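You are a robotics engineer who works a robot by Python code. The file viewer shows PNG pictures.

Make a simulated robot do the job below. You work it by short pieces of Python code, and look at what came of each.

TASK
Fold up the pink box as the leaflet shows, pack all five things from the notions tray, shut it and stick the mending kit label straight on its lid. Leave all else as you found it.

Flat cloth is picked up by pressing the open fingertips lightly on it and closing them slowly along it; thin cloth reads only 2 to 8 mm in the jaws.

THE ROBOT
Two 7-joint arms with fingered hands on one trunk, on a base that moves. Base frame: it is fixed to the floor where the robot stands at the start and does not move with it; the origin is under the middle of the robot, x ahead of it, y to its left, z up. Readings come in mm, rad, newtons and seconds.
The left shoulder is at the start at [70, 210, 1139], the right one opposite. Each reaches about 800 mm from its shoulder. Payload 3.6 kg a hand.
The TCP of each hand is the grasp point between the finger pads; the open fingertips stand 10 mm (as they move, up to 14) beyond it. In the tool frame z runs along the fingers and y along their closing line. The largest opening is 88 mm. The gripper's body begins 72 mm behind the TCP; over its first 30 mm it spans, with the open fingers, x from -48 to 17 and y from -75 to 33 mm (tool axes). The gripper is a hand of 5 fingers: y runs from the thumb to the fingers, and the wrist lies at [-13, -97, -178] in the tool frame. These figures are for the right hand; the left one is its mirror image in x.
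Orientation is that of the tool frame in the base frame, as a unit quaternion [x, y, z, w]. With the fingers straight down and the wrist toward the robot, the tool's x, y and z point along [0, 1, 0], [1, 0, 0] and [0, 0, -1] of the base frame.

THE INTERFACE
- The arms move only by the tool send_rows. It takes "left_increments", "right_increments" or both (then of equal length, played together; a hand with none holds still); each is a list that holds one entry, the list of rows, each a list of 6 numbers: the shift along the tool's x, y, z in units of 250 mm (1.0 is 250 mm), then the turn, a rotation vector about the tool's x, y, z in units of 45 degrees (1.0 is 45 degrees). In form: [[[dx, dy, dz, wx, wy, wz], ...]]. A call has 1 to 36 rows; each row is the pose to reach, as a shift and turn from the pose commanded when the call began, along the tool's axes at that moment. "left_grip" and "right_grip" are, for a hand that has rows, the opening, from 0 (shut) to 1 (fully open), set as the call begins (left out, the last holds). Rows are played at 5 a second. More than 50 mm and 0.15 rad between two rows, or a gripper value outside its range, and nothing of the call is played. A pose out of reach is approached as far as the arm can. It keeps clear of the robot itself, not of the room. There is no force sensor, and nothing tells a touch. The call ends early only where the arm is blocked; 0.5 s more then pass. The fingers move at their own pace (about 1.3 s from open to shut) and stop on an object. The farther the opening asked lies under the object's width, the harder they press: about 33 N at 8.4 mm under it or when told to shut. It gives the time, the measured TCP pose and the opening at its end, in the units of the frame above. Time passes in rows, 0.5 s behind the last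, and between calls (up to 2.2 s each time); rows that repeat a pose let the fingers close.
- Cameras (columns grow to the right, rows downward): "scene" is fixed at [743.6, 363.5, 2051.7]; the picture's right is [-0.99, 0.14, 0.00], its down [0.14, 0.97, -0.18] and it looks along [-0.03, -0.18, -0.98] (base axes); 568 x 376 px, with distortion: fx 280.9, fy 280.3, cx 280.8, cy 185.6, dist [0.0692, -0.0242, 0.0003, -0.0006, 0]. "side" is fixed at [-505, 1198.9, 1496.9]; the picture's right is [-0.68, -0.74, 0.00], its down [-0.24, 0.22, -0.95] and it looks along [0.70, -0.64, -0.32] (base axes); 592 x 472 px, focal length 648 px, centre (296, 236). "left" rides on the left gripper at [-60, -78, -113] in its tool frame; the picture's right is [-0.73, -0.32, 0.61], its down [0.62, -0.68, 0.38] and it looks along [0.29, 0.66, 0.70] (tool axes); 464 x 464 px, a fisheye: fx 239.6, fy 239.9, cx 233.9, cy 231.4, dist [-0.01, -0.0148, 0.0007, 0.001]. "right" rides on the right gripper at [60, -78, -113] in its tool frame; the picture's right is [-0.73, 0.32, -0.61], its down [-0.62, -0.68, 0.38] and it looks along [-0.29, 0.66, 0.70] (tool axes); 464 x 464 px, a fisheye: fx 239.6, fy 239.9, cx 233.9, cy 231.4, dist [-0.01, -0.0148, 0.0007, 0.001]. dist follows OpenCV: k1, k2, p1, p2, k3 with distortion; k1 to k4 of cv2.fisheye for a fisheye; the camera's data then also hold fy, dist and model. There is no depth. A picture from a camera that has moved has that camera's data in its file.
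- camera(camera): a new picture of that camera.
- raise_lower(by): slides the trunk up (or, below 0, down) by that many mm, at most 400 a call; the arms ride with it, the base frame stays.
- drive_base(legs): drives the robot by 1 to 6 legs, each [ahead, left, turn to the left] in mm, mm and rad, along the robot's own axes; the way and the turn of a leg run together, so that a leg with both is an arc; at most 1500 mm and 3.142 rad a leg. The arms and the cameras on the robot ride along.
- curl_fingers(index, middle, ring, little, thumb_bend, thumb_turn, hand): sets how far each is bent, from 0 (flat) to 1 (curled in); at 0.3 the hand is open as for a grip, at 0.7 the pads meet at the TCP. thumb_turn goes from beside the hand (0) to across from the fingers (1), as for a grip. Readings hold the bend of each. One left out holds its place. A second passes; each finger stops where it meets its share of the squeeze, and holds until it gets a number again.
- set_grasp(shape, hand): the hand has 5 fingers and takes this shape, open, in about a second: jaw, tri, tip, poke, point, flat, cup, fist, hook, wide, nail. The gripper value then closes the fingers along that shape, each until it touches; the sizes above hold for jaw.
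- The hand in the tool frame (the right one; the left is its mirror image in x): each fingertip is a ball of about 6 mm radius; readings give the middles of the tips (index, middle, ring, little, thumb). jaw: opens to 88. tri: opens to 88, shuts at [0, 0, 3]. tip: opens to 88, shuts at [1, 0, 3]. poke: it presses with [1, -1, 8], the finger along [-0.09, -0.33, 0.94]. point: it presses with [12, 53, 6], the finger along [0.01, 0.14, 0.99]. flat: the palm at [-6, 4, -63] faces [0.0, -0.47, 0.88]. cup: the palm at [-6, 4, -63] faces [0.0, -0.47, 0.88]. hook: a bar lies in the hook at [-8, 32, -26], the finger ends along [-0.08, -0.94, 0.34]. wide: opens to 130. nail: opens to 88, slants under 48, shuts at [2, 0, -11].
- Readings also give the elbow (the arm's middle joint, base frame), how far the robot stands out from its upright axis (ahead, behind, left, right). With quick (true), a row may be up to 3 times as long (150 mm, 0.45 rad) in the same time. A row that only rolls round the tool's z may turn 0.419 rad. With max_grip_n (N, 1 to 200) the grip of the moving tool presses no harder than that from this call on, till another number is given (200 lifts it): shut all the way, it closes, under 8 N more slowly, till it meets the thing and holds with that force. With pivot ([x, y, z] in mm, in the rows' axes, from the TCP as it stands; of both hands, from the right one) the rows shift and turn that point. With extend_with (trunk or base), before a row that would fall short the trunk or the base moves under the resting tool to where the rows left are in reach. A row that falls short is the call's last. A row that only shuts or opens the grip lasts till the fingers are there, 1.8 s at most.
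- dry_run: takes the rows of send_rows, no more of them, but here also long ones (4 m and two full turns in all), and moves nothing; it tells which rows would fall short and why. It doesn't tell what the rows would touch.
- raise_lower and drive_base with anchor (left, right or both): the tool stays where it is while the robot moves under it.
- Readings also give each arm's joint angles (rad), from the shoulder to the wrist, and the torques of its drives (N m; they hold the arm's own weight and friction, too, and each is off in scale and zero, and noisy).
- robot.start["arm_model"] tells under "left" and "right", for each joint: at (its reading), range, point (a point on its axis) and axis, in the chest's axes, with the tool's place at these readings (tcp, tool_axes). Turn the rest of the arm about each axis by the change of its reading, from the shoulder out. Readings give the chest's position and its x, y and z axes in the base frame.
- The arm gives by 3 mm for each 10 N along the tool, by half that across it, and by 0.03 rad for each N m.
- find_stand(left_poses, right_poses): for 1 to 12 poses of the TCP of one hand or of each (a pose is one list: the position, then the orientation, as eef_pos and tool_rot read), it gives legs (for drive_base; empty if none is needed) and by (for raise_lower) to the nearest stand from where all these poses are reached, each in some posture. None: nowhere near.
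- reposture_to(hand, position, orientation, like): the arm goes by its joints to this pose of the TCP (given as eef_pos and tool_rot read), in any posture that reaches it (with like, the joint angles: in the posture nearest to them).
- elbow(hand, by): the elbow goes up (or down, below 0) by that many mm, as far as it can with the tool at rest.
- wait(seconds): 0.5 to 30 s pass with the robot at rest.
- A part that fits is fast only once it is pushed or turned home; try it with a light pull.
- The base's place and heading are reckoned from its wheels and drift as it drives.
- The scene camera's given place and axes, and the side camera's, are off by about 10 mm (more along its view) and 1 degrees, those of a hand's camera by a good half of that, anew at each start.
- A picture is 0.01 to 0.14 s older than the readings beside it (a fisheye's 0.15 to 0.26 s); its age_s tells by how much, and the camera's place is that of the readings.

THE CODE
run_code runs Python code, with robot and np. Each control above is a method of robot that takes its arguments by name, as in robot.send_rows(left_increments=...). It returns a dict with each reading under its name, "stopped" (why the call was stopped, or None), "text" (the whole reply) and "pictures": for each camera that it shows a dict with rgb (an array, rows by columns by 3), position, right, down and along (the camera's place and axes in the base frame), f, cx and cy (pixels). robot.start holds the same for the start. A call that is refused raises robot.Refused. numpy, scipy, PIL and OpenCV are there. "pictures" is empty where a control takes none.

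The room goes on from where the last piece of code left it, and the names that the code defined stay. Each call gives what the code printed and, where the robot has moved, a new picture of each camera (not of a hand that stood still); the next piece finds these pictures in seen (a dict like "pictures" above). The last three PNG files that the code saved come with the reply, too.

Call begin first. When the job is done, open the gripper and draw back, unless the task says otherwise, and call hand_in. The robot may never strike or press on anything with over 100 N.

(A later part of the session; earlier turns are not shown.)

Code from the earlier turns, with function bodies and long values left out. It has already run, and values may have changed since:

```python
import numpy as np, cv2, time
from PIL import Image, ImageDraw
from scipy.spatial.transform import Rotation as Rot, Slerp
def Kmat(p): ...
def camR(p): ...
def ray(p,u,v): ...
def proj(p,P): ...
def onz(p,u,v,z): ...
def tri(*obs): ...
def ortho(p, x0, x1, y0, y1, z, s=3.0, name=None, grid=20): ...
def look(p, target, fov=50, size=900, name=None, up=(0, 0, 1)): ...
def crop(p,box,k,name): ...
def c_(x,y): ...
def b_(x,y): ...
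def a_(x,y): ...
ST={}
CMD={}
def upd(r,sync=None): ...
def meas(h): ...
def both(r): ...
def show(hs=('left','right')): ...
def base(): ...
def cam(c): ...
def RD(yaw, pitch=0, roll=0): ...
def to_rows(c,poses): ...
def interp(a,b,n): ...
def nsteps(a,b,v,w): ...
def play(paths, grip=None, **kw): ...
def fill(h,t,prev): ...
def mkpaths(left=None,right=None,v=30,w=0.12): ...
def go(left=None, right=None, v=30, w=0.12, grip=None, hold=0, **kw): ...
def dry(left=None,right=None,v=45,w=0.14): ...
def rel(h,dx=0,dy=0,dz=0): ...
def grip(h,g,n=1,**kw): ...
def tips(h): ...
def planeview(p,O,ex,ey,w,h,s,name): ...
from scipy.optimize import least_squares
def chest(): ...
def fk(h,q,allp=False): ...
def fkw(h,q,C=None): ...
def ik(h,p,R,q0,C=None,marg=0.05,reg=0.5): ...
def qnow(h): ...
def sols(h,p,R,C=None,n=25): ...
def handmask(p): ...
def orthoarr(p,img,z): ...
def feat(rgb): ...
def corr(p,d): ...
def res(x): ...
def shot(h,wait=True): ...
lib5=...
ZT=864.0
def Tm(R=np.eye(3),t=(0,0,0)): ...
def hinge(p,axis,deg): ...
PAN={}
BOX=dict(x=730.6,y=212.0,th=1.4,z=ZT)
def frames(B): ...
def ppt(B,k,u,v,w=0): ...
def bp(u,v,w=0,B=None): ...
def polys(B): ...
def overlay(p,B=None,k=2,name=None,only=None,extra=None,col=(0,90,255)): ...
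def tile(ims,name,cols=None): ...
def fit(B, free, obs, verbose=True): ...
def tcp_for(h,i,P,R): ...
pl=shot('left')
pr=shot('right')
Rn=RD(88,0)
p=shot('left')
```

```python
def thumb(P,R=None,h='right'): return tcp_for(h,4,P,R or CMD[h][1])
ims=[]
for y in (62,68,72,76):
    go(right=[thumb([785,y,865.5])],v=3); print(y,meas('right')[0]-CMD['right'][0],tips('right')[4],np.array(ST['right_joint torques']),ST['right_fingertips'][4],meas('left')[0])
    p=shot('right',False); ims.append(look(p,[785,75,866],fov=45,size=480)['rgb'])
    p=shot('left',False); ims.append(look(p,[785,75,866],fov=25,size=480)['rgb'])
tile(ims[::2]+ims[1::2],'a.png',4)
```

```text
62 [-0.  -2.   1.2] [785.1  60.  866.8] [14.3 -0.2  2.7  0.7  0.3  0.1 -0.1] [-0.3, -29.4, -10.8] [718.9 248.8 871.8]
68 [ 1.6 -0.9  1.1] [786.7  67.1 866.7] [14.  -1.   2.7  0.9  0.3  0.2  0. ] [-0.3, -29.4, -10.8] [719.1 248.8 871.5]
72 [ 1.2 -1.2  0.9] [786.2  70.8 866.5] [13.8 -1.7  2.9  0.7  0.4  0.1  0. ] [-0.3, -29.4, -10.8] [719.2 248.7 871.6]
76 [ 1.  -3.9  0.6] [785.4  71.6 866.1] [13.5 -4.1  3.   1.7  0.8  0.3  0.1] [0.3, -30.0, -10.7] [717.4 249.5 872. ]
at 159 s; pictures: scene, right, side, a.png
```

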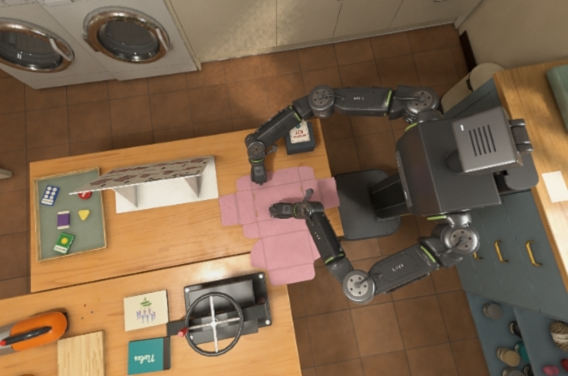

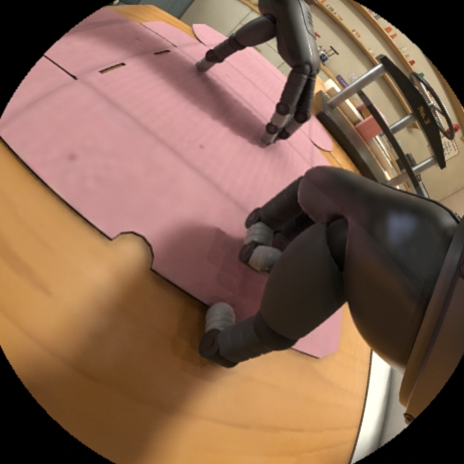

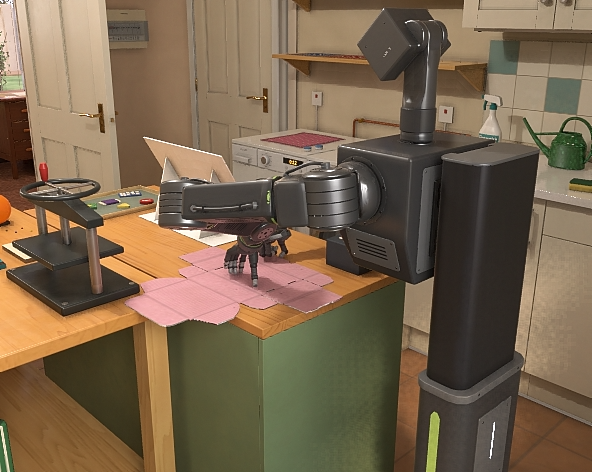

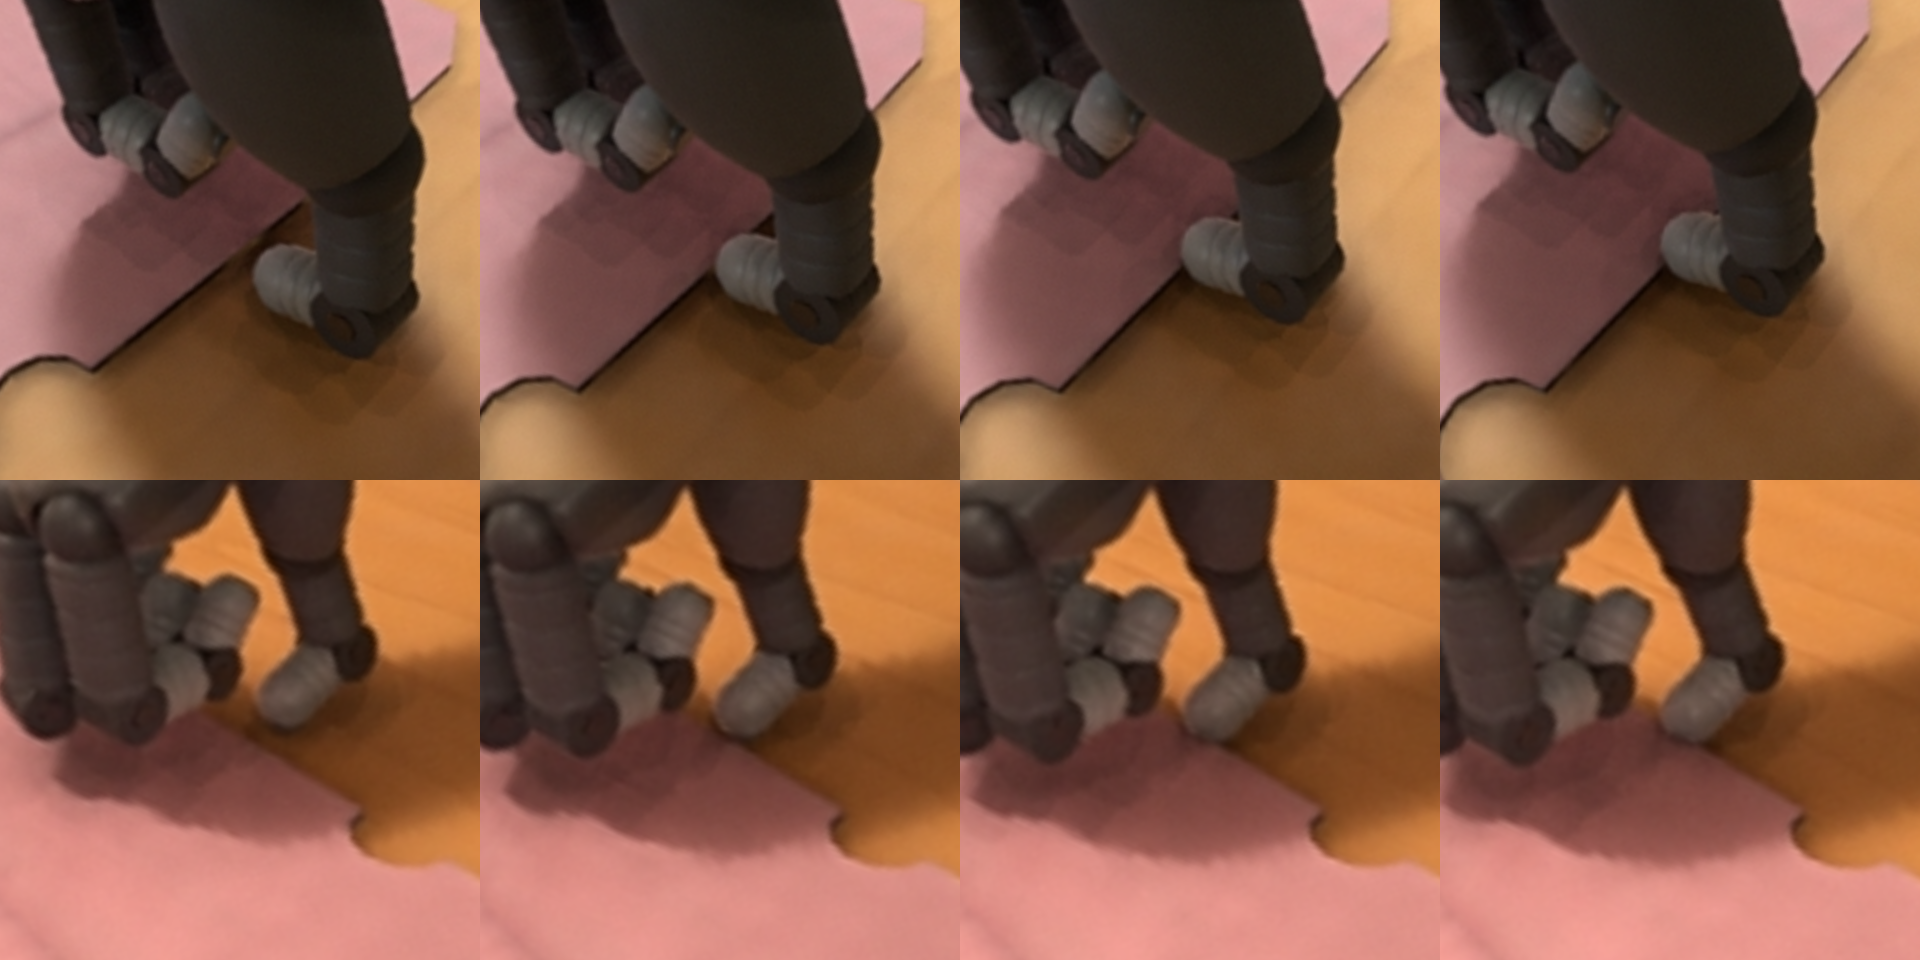

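```python
ims=[]
for y,z in ((76,868),(76,872),(76.5,877),(78,883)):
    go(right=[thumb([785,y,z])],v=2); print(y,z,meas('right')[0]-CMD['right'][0],tips('right')[4],np.array(ST['right_joint torques']),ST['right_fingertips'][4],meas('left')[0])
    p=shot('right',False); ims.append(look(p,[775,75,870],fov=55,size=480)['rgb'])
    p=shot('left',False); ims.append(look(p,[775,75,870],fov=35,size=480)['rgb'])
tile(ims[::2]+ims[1::2],'a.png',4)
```

```text
76 868 [ 1.2 -1.8 -0.2] [786.2  74.3 867.9] [15.7 -1.9  3.9  1.6  0.9  0.1  0.1] [0.3, -30.0, -10.7] [717.6 249.6 871.9]
76 872 [-0.  -2.  -1.6] [785.   74.  870.5] [17.6 -0.8  4.5  1.4  0.9  0.   0.1] [0.3, -30.0, -10.7] [717.6 249.5 872. ]
76.5 877 [ 1.1  0.2 -1.2] [786.6  77.4 875.5] [17.7  0.2  3.9  0.2  0.3  0.   0. ] [-0.1, -29.3, -10.3] [717.5 250.  871.9]
78 883 [ 0.7 -1.2 -1.7] [785.7  76.8 881.4] [17.7  1.   3.9  0.3  0.3  0.1  0. ] [-0.1, -29.3, -10.3] [717.7 249.7 872. ]
at 166 s; pictures: scene, right, side, a.png
```

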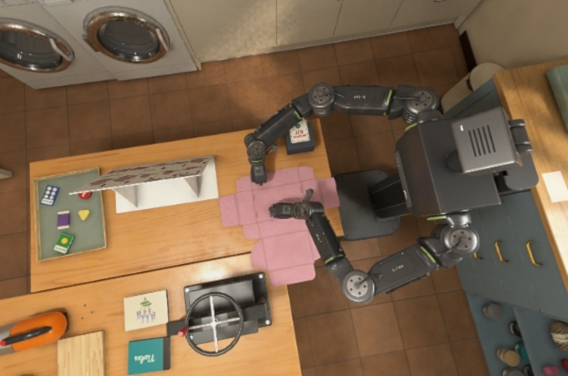

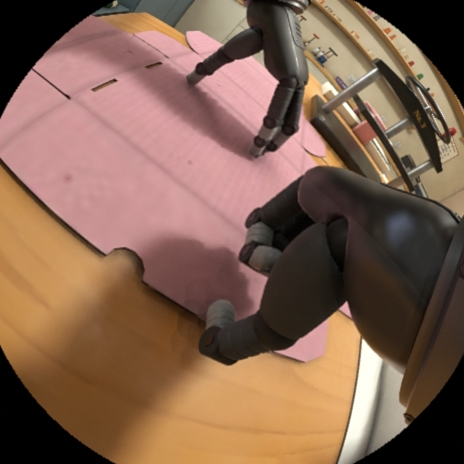

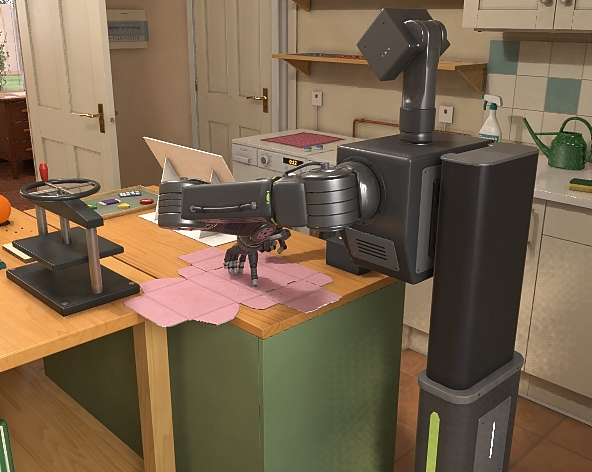

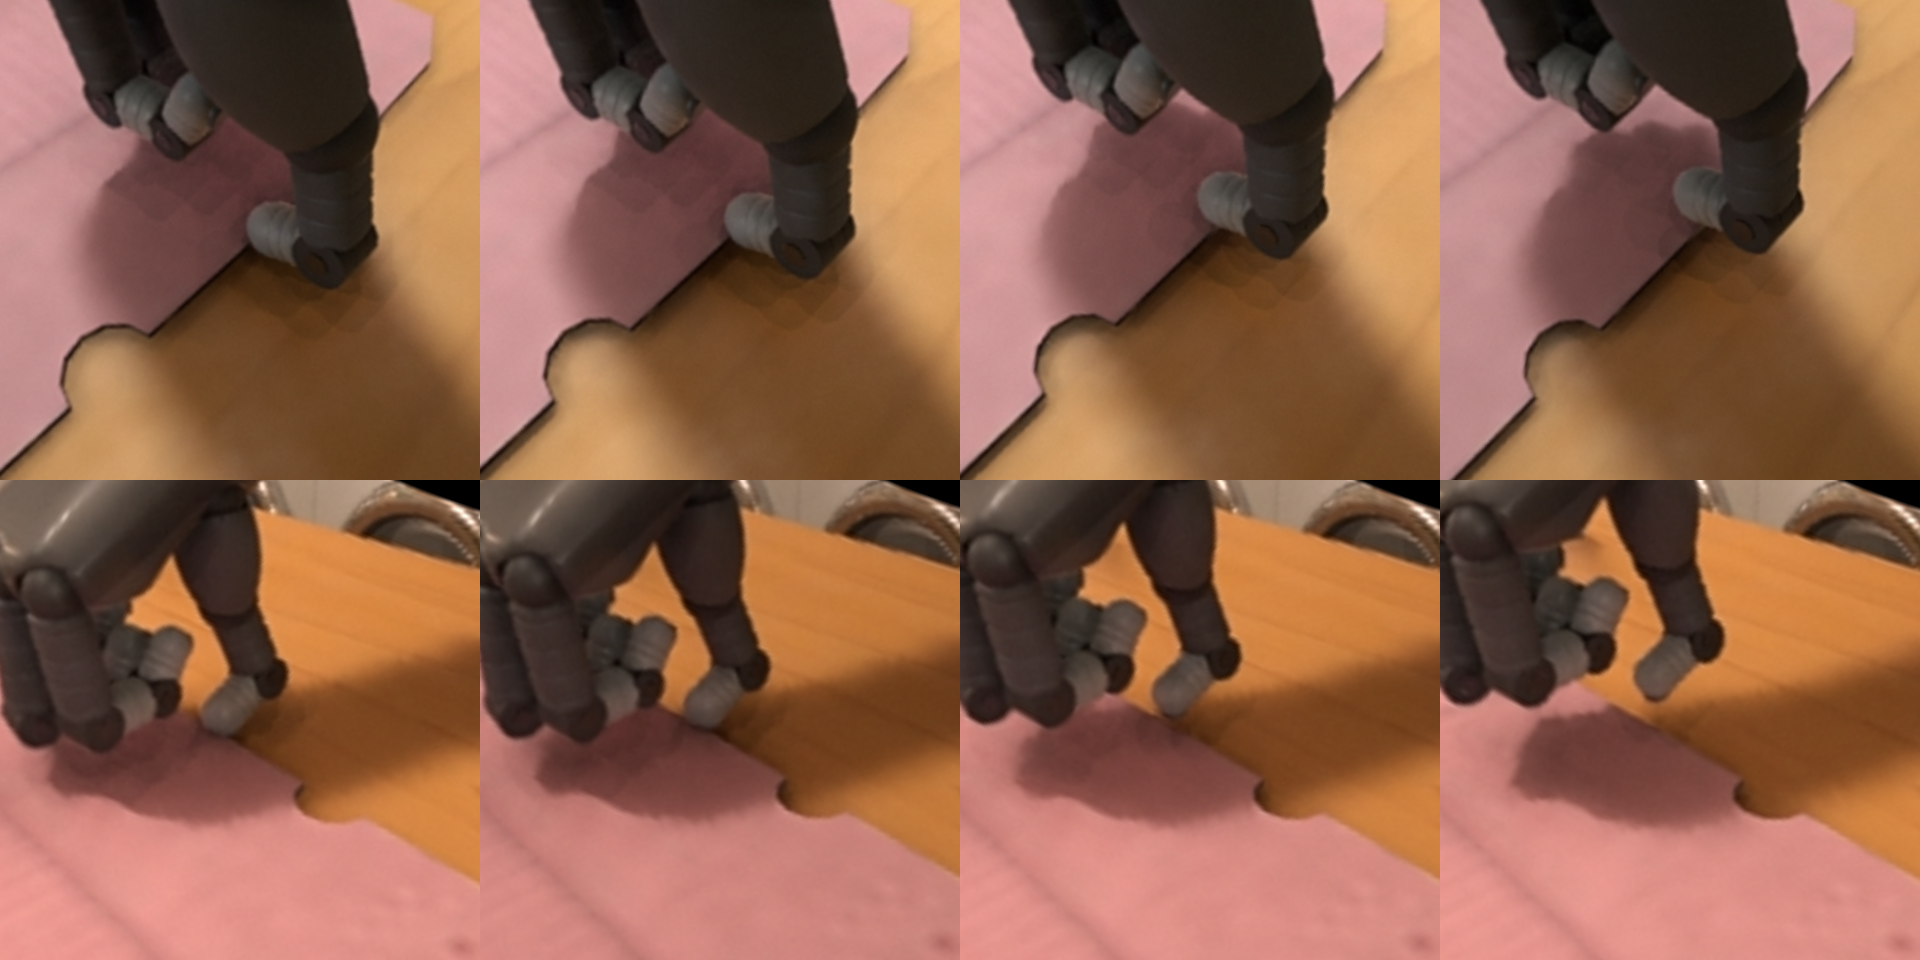

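```python
pr=shot('right',False); pl=shot('left',False)
tile([overlay(pl),overlay(pr)],'a.png')
```

```text
at 169 s; pictures: a.png
```

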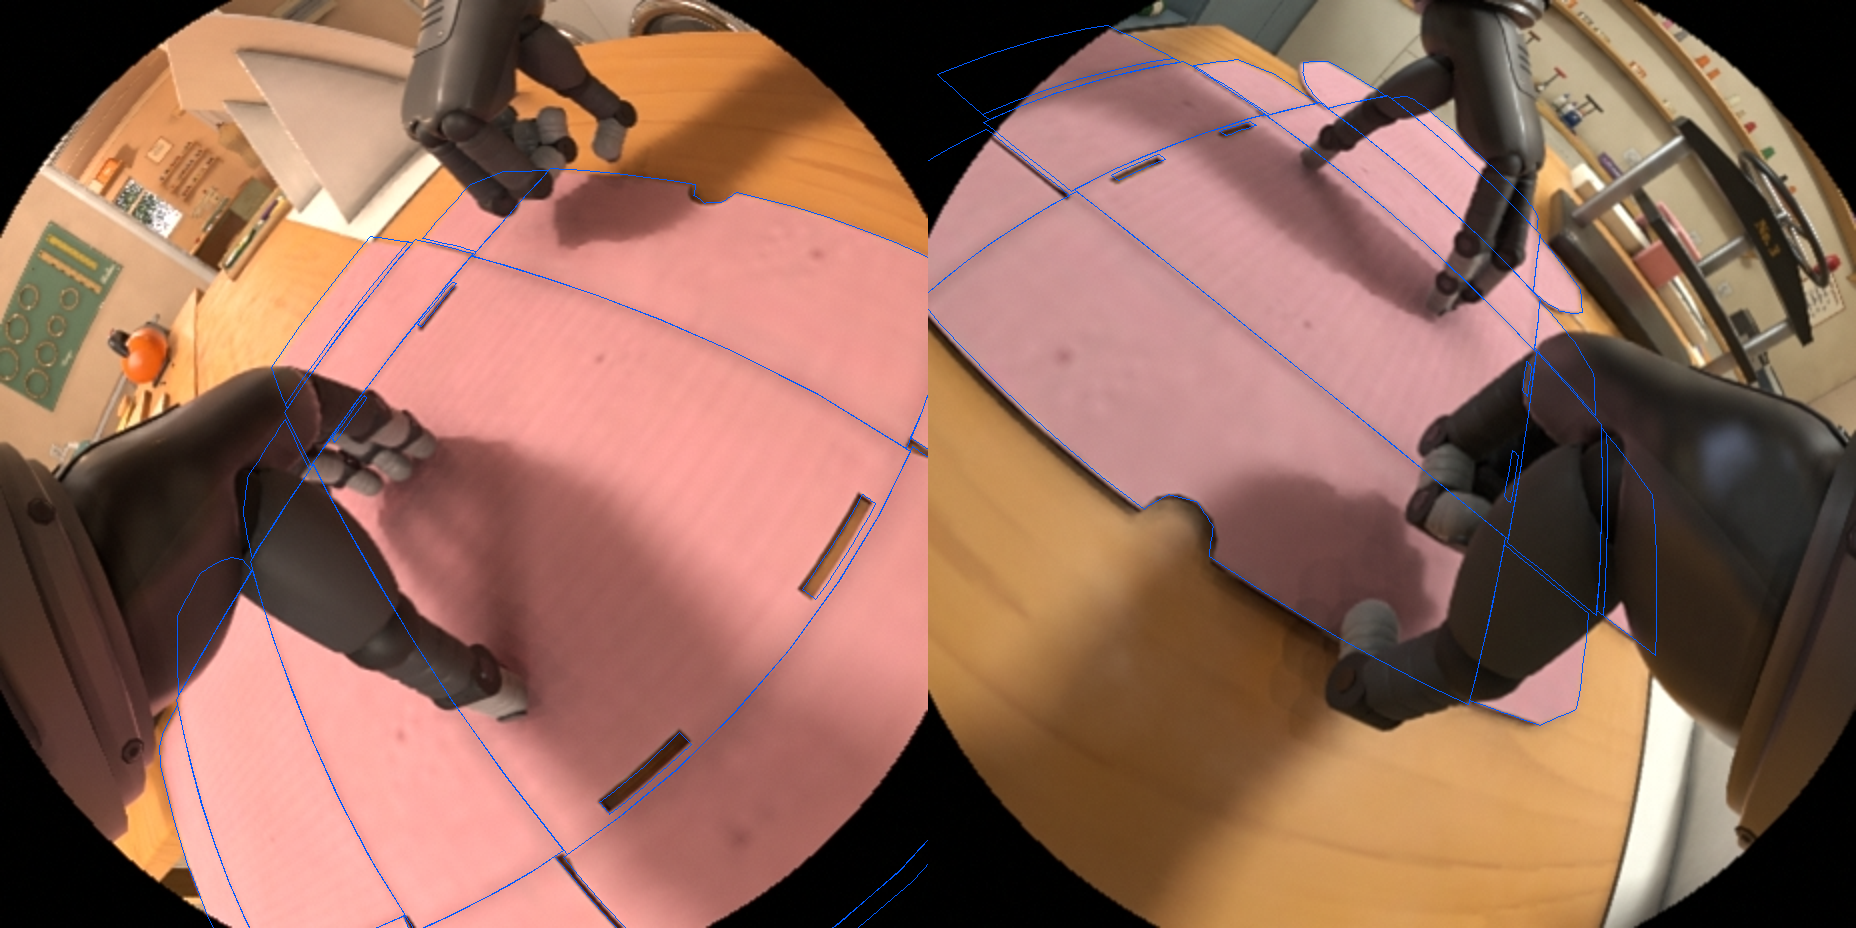

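```python
go(right=[thumb([785,62,878]),thumb([785,62,865.5])],v=5)
ims=[]
for y,z in ((76,865.3),(77,869),(78,874),(79.5,880)):
    go(right=[thumb([785,y,z])],v=2.5); print(y,z,meas('right')[0]-CMD['right'][0],tips('right')[4],np.array(ST['right_joint torques']),ST['right_fingertips'][4],meas('left')[0])
    p=shot('right',False); ims.append(look(p,[775,75,870],fov=55,size=480)['rgb'])
    p=shot('left',False); ims.append(look(p,[775,75,870],fov=35,size=480)['rgb'])
tile(ims[::2]+ims[1::2],'a.png',4)
```

```text
76 865.3 [ 1.7 -2.3  1.9] [786.8  73.8 867.4] [15.2 -1.6  3.2  0.7  0.6  0.2 -0. ] [-0.1, -29.3, -10.3] [717.7 249.5 872. ]
77 869 [ 1.2 -1.5 -0.9] [786.4  74.4 869.1] [17.3 -0.7  4.4  1.4  0.9  0.2  0. ] [-0.3, -30.5, -11.2] [718.5 247.7 872.1]
78 874 [ 0.8 -0.1 -1.2] [785.9  77.9 872.9] [17.9 -1.6  4.5  1.4  0.8  0.2  0.1] [-0.3, -30.5, -11.2] [718.5 247.9 871.9]
79.5 880 [ 0.6 -0.4 -1. ] [786.3  81.2 879. ] [17.6  0.9  4.2  0.1  0.4 -0.1 -0. ] [-0.8, -28.4, -11.1] [718.  248.1 872.3]
at 179 s; pictures: scene, right, side, a.png
```

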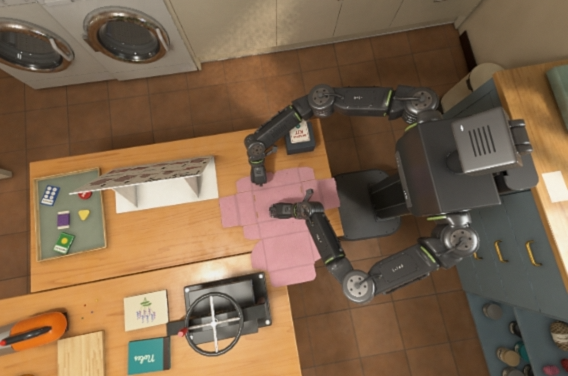

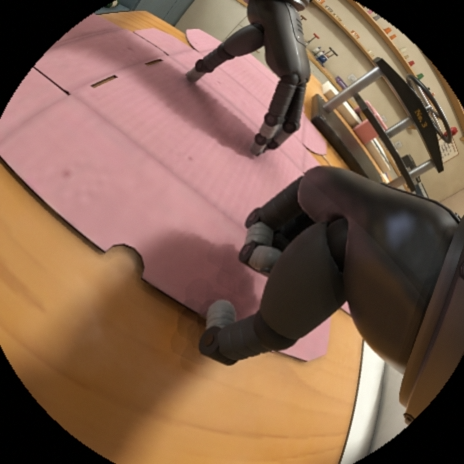

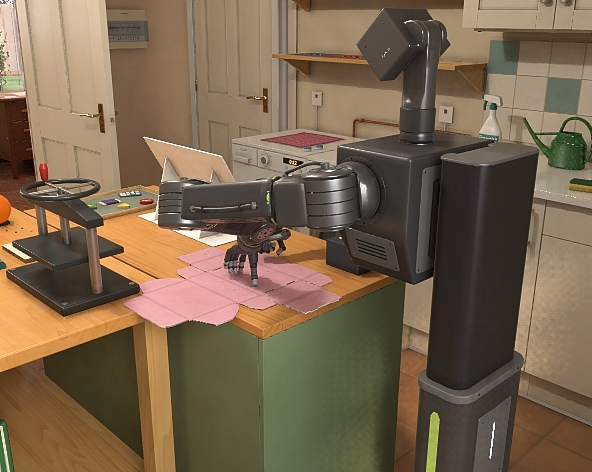

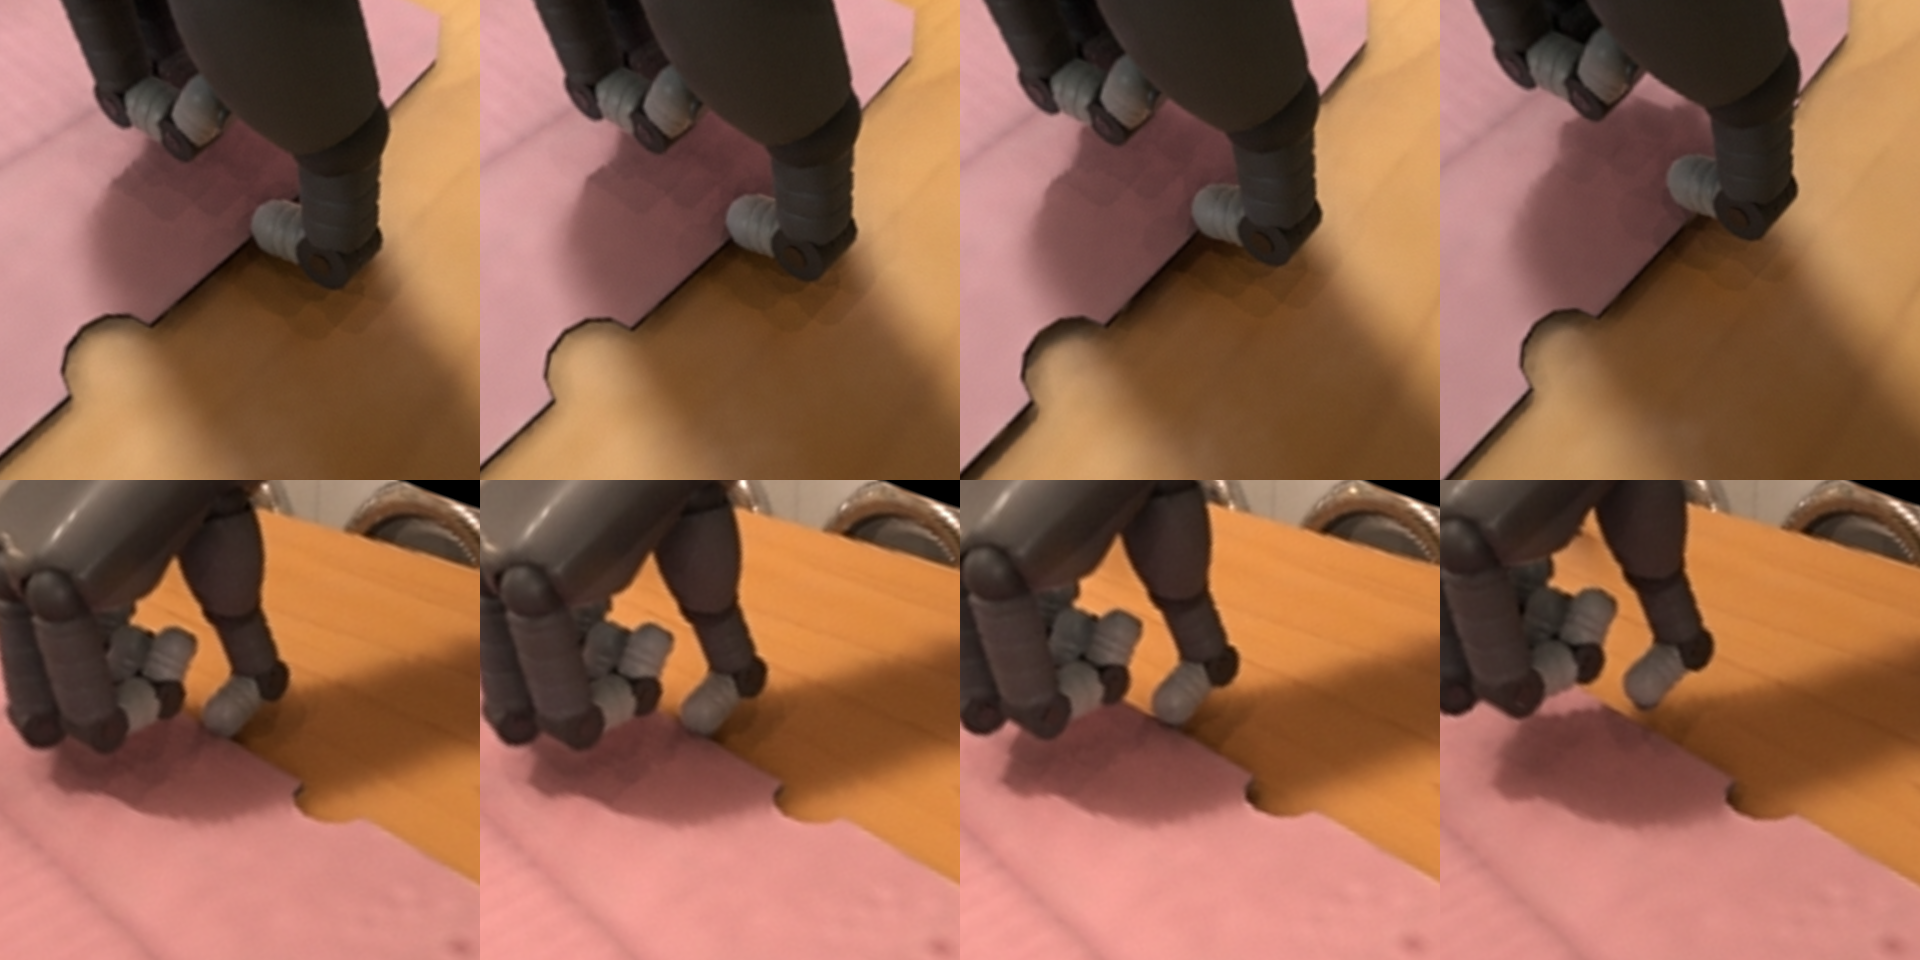

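```python
go(left=[[720,250,866]],right=[thumb([770,62,880])],v=5); show(['left']); print(tips('left'))
go(right=[thumb([770,64,865.5])],v=5)
ims=[]
for wp in ([(78,865.3)],[(79,869),(80,875)],[(81.5,882)],[(84,888)]):
    go(right=[thumb([770,y,z]) for y,z in wp],v=3.5); print(wp,meas('right')[0]-CMD['right'][0],tips('right')[4],np.array(ST['right_joint torques']),ST['right_fingertips'][4],meas('left')[0])
    p=shot('right',False); ims.append(look(p,[760,75,870],fov=55,size=480)['rgb'])
    p=shot('left',False); ims.append(look(p,[760,75,870],fov=35,size=480)['rgb'])
tile(ims[::2]+ims[1::2],'a.png',4)
```

```text
left pos [718.9 247.7 871.5] err [-1.1 -2.3  5.5] rot err deg [-0.  -1.3  0. ] w 80.5 q [1.41, 0.43, -1.89, 1.72, 0.64, -1.0, 1.42] elb [540.0, 542.7, 1154.6]
[[765.2 230.4 870.3]
 [769.2 244.1 869.6]
 [772.5 256.8 873. ]
 [774.3 271.2 888.9]
 [671.1 260.3 869.8]]
[(78, 865.3)] [-0.8 -2.1  0.3] [768.6  74.5 865.1] [12.7 -2.1  2.6  1.   0.5  0.2  0. ] [-0.3, -29.9, -10.4] [718.9 247.6 871.3]
[(79, 869), (80, 875)] [ 0.5 -1.4 -1.4] [771.   78.  873.3] [17.3 -1.6  5.1  1.8  1.2  0.1  0.1] [-0.8, -30.5, -10.0] [719.2 247.7 871.8]
[(81.5, 882)] [ 0.9 -2.9 -3.6] [771.   78.6 878.5] [17.7 -2.6  5.4  2.1  1.3  0.2  0.1] [-0.8, -30.5, -10.0] [719.2 247.6 871.5]
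[(84, 888)] [ 1.6  0.6 -1.6] [771.4  86.  887. ] [17.2  0.1  4.8  0.1  0.3  0.  -0.1] [-0.5, -29.1, -10.5] [719.1 248.2 871.7]
at 190 s; pictures: scene, right, left, side, a.png
```

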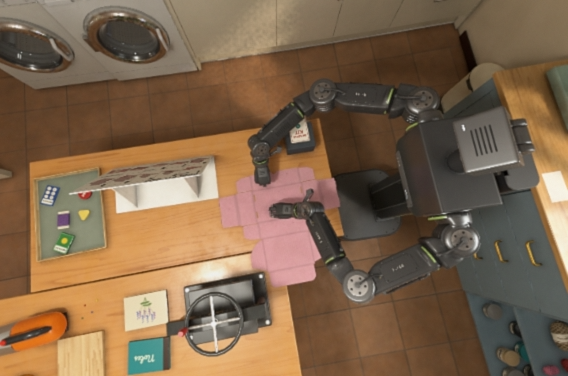

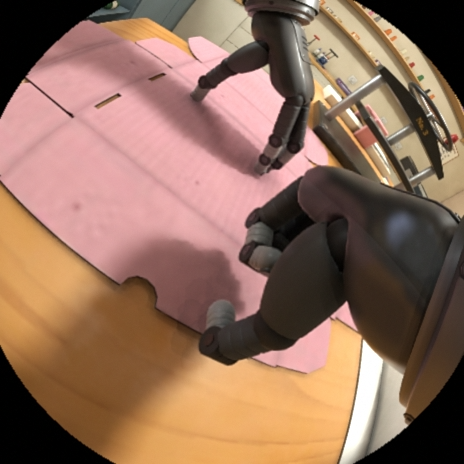

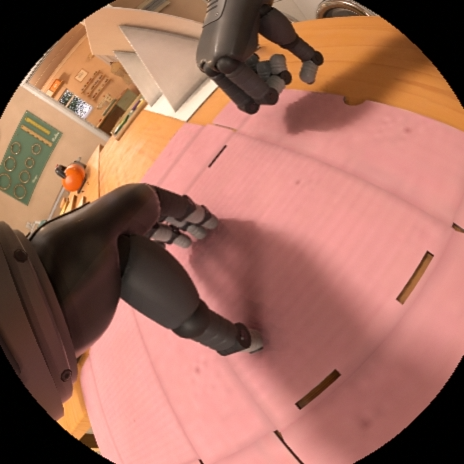

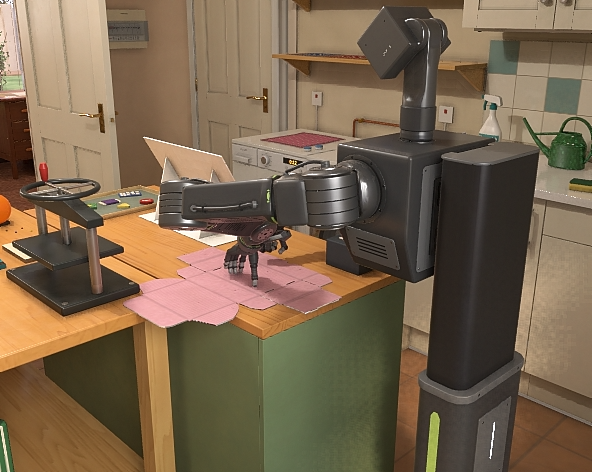

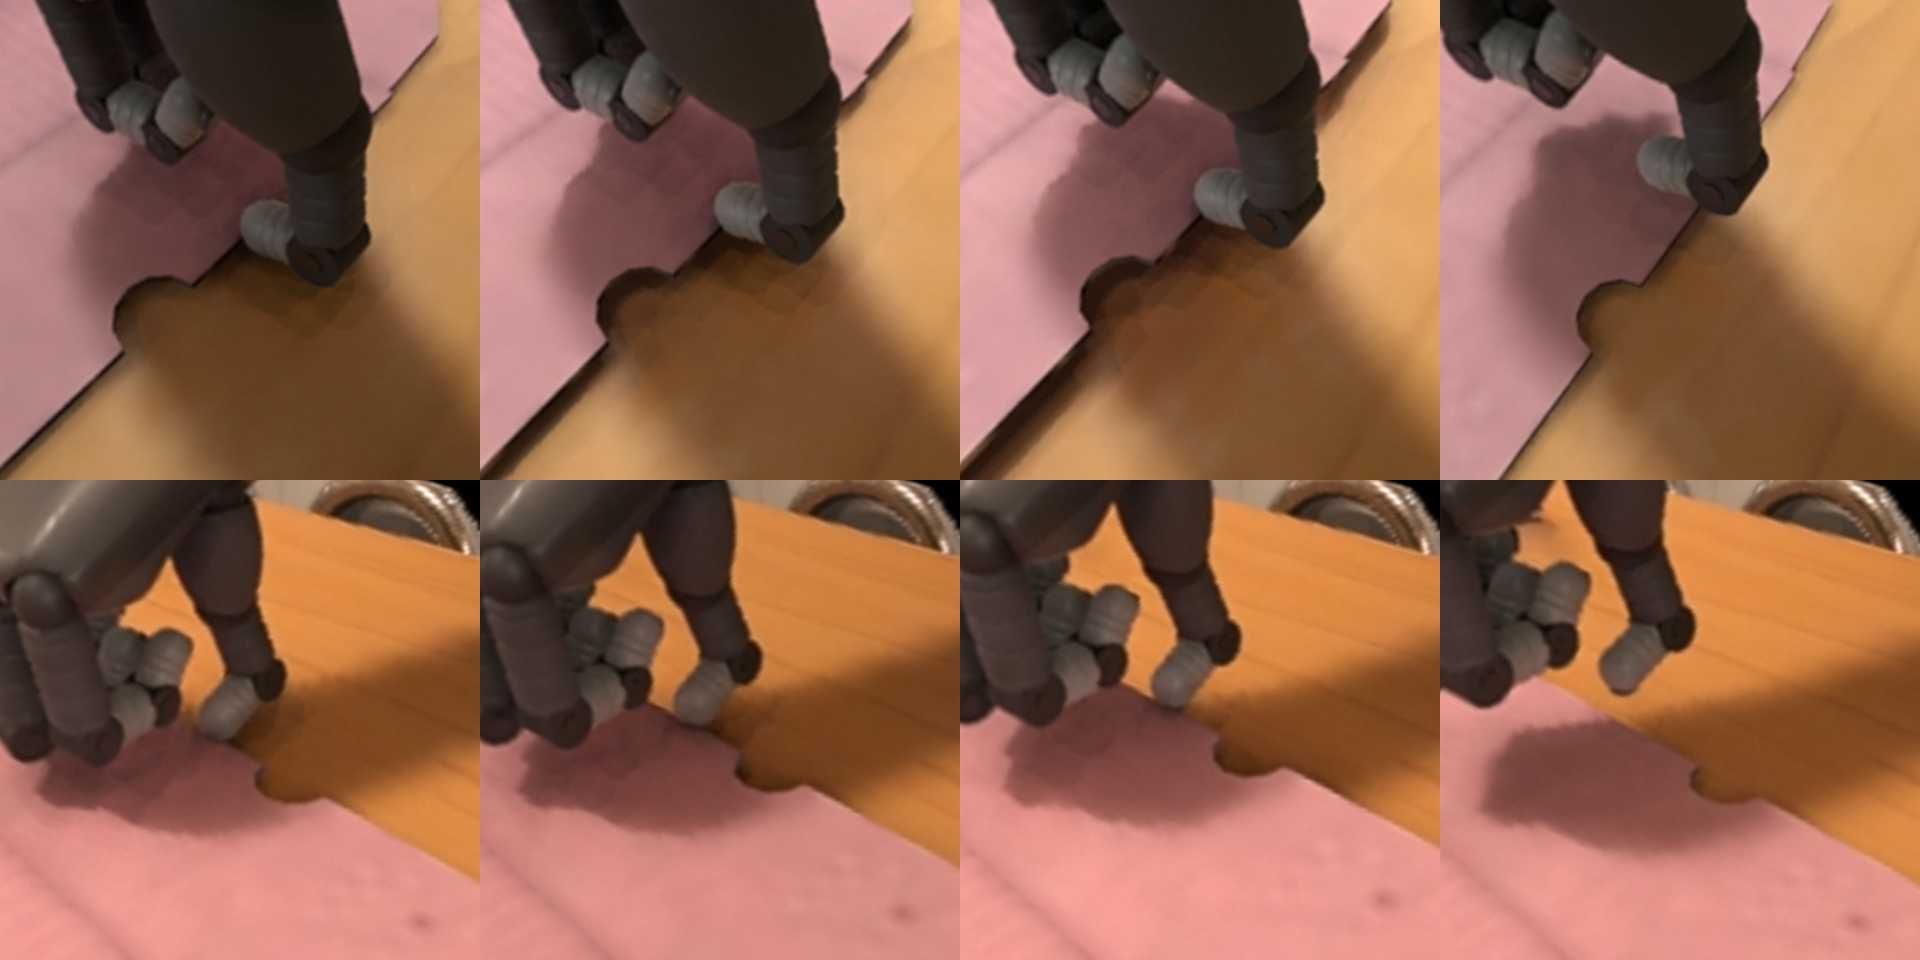

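```python
go(right=[rel('right',0,-10,100),([700,30,1060],RD(50,0))],left=[rel('left',0,0,20),([765,250,890],RD(-5,0))],v=20)
go(left=[[765,250,868]],v=6); show(['left'])
go(left=[[725,250,868]],v=8); show(['left'])
pl=shot('left'); pr=shot('right'); B=dict(BOX); B['x']-=40; B['y']+=3
tile([overlay(pl,B),overlay(pr,B)],'a.png')
```

```text
left pos [763.3 247.8 871.1] err [-1.7 -2.2  3.1] rot err deg [ 0.1 -0.6 -0. ] w 85.2 q [1.39, 0.33, -1.85, 1.5, 0.72, -1.03, 1.44] elb [541.6, 515.6, 1150.2]
left pos [726.  248.6 872.4] err [ 1.  -1.4  4.4] rot err deg [ 0.  -1.1  0.1] w 81.0 q [1.4, 0.38, -1.88, 1.69, 0.65, -1.12, 1.56] elb [538.6, 529.6, 1152.9]
at 200 s; pictures: scene, right, left, side, a.png
```

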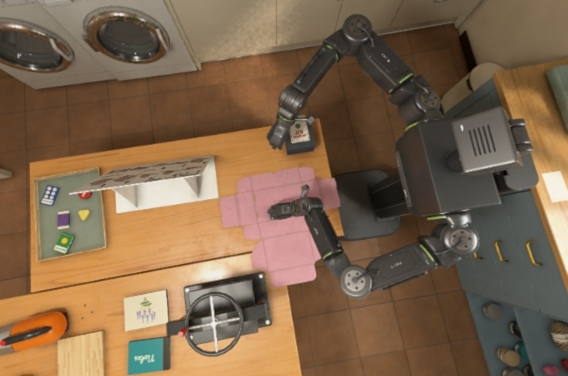

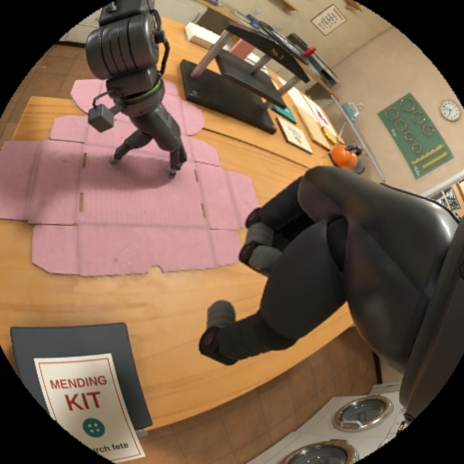

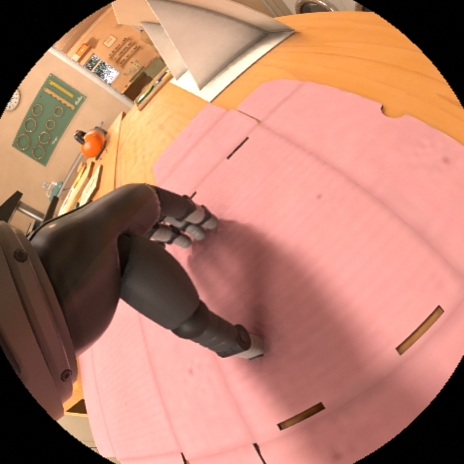

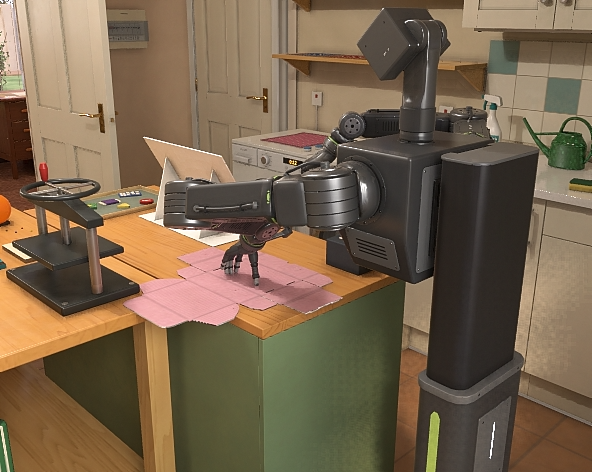

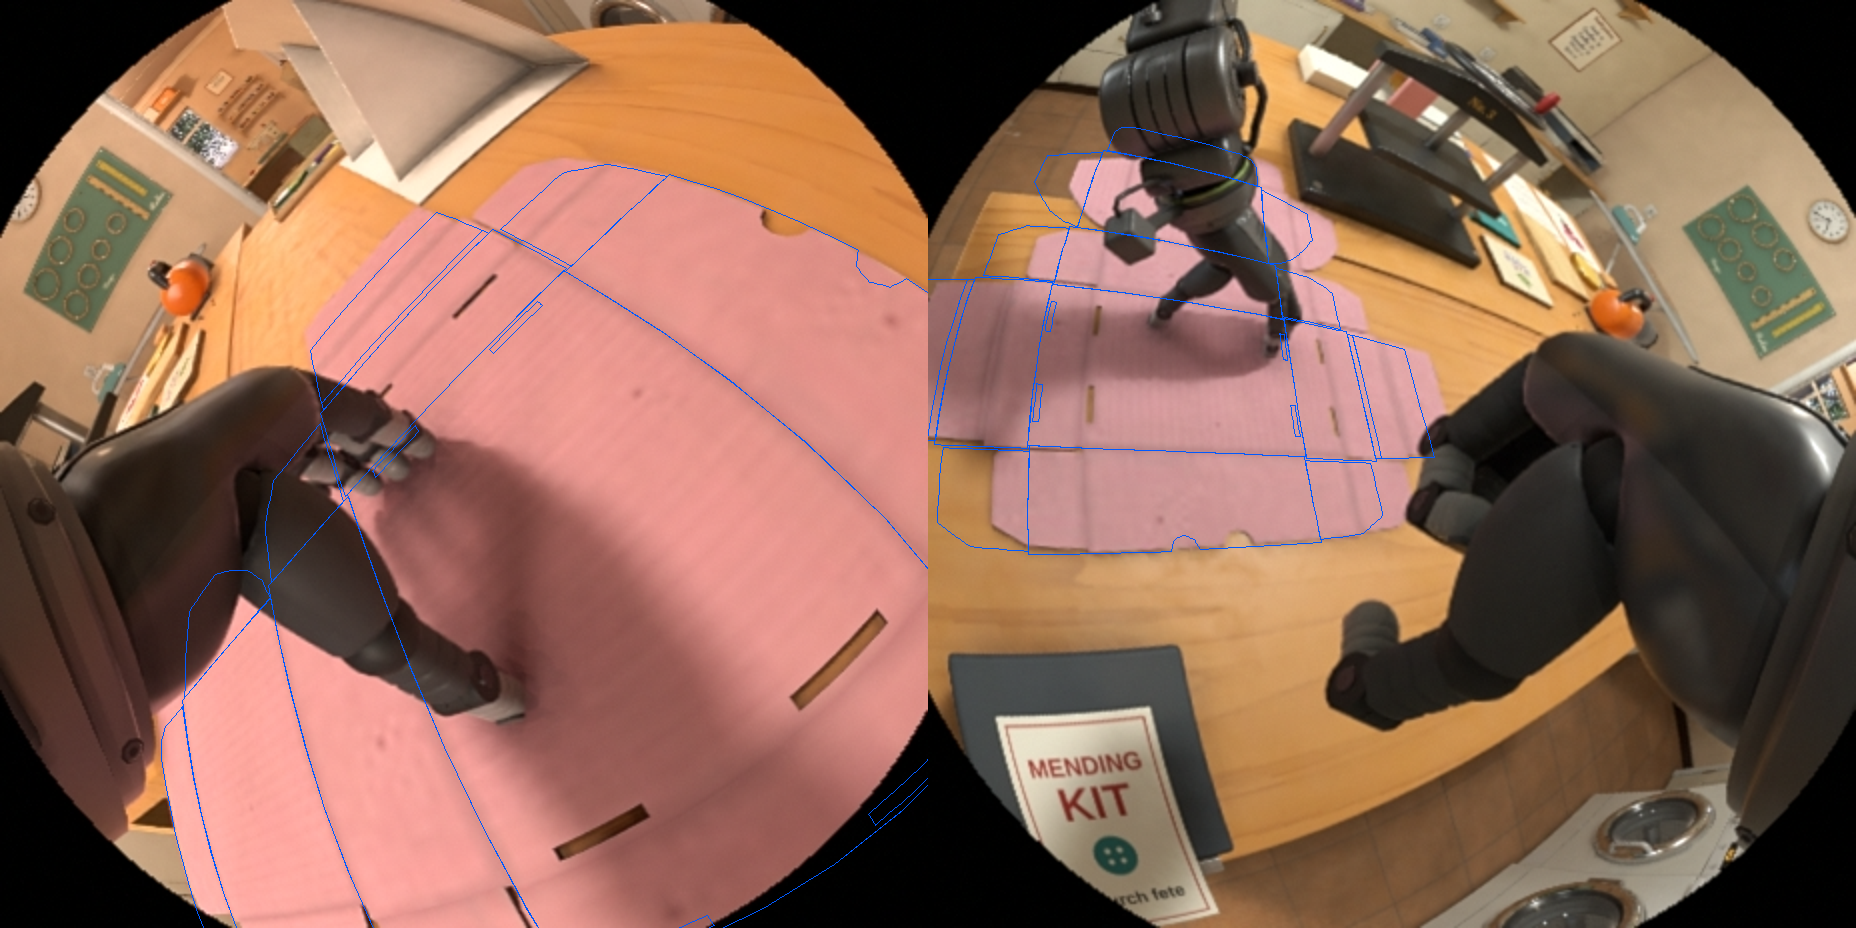

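```python
go(left=[rel('left',0,0,40)],v=15)
upd(robot.set_grasp(shape='flat',hand='left')); print(ST['left_fingertips'])
Rf=RD(-5,-8)
def mid(P,R=None,h='left'): return tcp_for(h,1,P,R or CMD[h][1])
go(left=[mid([790,258,900],Rf),mid([790,258,876],Rf)],v=15)
Pc,Rc=mid([790,258,876],Rf)
for dz in (-4,-7,-10):
    go(left=[Pc+[0,0,dz]],v=4); print(dz,meas('left')[0]-CMD['left'][0],tips('left')[:,2],ST['left_joint torques'],ST['left_bend'])
go(left=[rel('left',-40,0,0)],v=8); show(['left'])
pr=shot('right'); B=dict(BOX); B['x']-=43; B['y']+=3
tile([overlay(pr,B)],'a.png')
```

```text
[[-9.1, 78.4, -16.2], [9.1, 82.8, -11.2], [27.3, 79.9, -18.0], [44.9, 60.9, -27.8], [-41.6, 43.5, -37.9]]
-4 [-0.4 -1.1 -0.7] [877.6 871.7 877.3 888.9 900.4] [14.7, -0.34, 6.1, 0.49, -0.38, -0.1, 0.09] [0.0, 0.0, 0.0, 0.0, 0.7, 0.0]
-7 [-2.9 -1.4  0.2] [875.5 869.6 875.2 887.6 898.3] [14.42, 0.33, 5.95, 0.48, -0.44, -0.09, 0.09] [0.0, 0.0, 0.0, 0.0, 0.7, 0.0]
-10 [-1.8 -1.7 -0.2] [872.3 867.3 871.9 883.9 895. ] [14.04, -0.32, 5.85, 0.19, -0.44, -0.01, 0.08] [0.0, 0.0, 0.0, 0.0, 0.7, 0.0]
left pos [657.  255.4 862.1] err [-2.2 -1.8 -0.7] rot err deg [ 0.1 -0.2  0. ] w 0.0 q [1.4, 0.43, -1.89, 1.86, 0.76, -1.21, 1.59] elb [535.0, 544.9, 1149.7]
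at 210 s; pictures: scene, left, side, a.png
```

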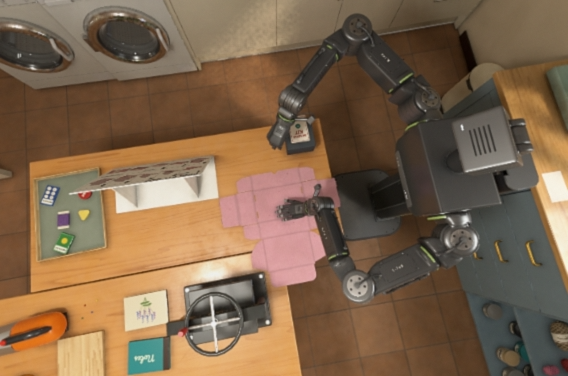

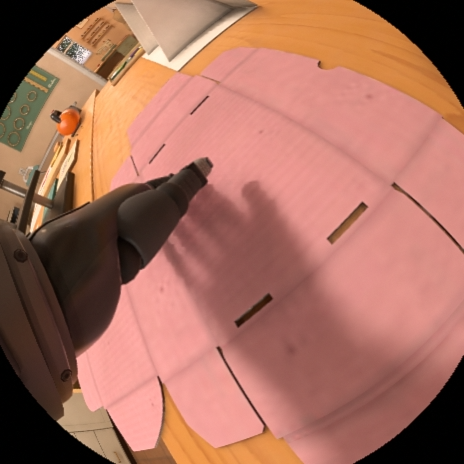

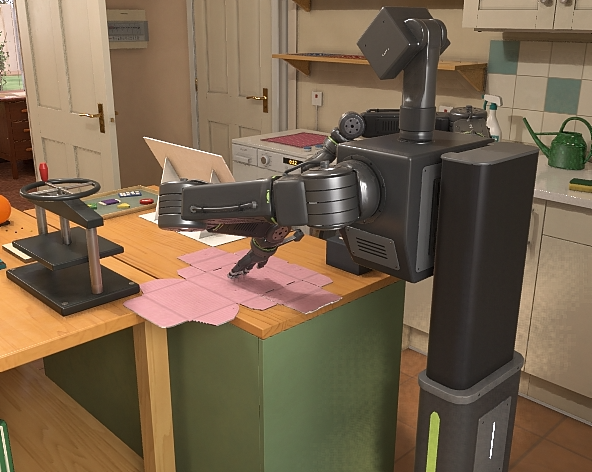

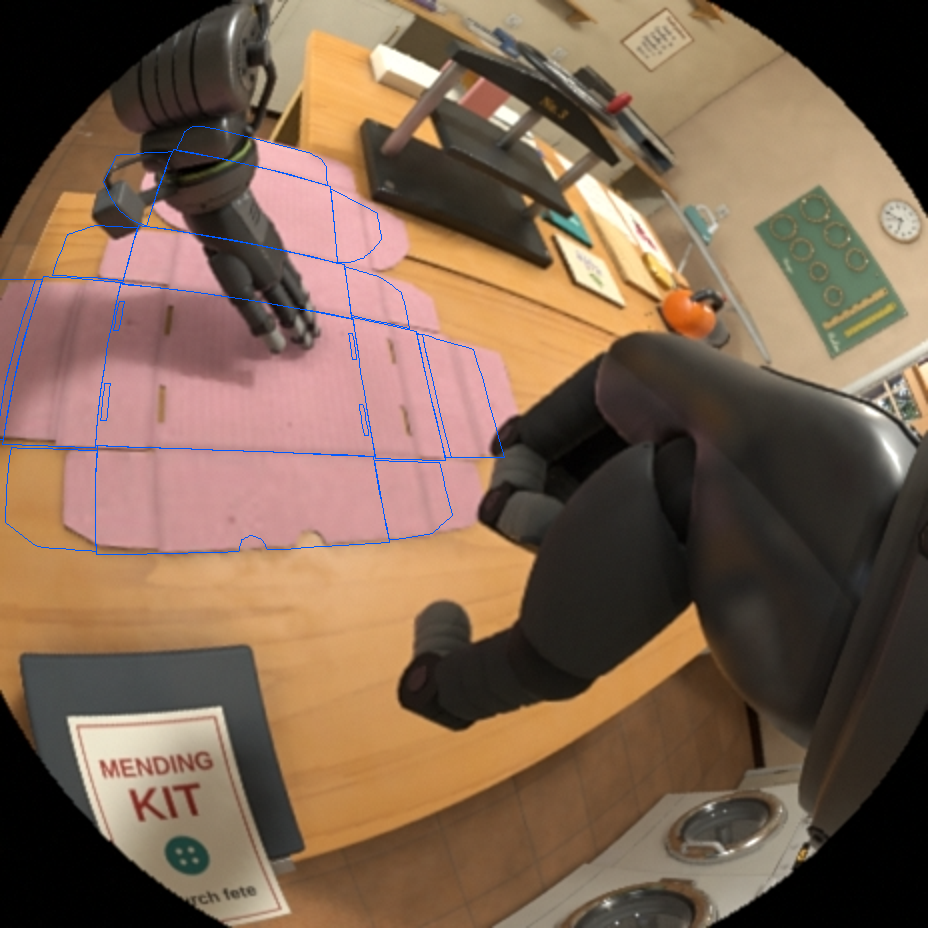

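```python
go(left=[rel('left',0,0,8),rel('left',45,0,8),rel('left',45,0,0)],v=12)
for i in range(3):
    go(left=[rel('left',0,0,-3)],v=4); print(meas('left')[0]-CMD['left'][0],tips('left')[:,2],ST['left_joint torques'],ST['left_fingertips'][1])
go(left=[rel('left',-40,0,0)],v=8); show(['left']); print(tips('left'))
pr=shot('right'); B=dict(BOX); B['x']-=43; B['y']+=3
tile([overlay(pr,B)],'a.png')
```

```text
[-1.4 -2.4 -0.4] [869.1 864.9 868.6 882.2 893.4] [12.97, 0.4, 4.91, 0.38, -0.23, -0.14, 0.12] [8.8, 90.1, -17.7]
[-1.  -1.5  3.2] [870.6 867.1 870.2 883.7 894.4] [11.78, 0.48, 4.0, 0.16, 0.13, -0.29, 0.11] [8.9, 91.4, -18.5]
[-1.8 -2.4  4.2] [869.7 866.3 869.3 882.5 891.8] [9.79, 1.02, 3.15, 0.26, 0.53, -0.12, 0.11] [8.9, 91.4, -18.5]
left pos [664.8 255.1 857.3] err [ 0.6 -2.1  3.5] rot err deg [ 0.1 -1.8  0. ] w 0.0 q [1.39, 0.42, -1.9, 1.83, 0.72, -1.2, 1.6] elb [536.4, 543.9, 1146.0]
[[747.3 238.2 869.2]
 [758.1 255.9 865.9]
 [750.9 275.4 868.8]
 [737.3 295.2 882. ]
 [712.2 217.  892.2]]
at 216 s; pictures: scene, left, side, a.png
```

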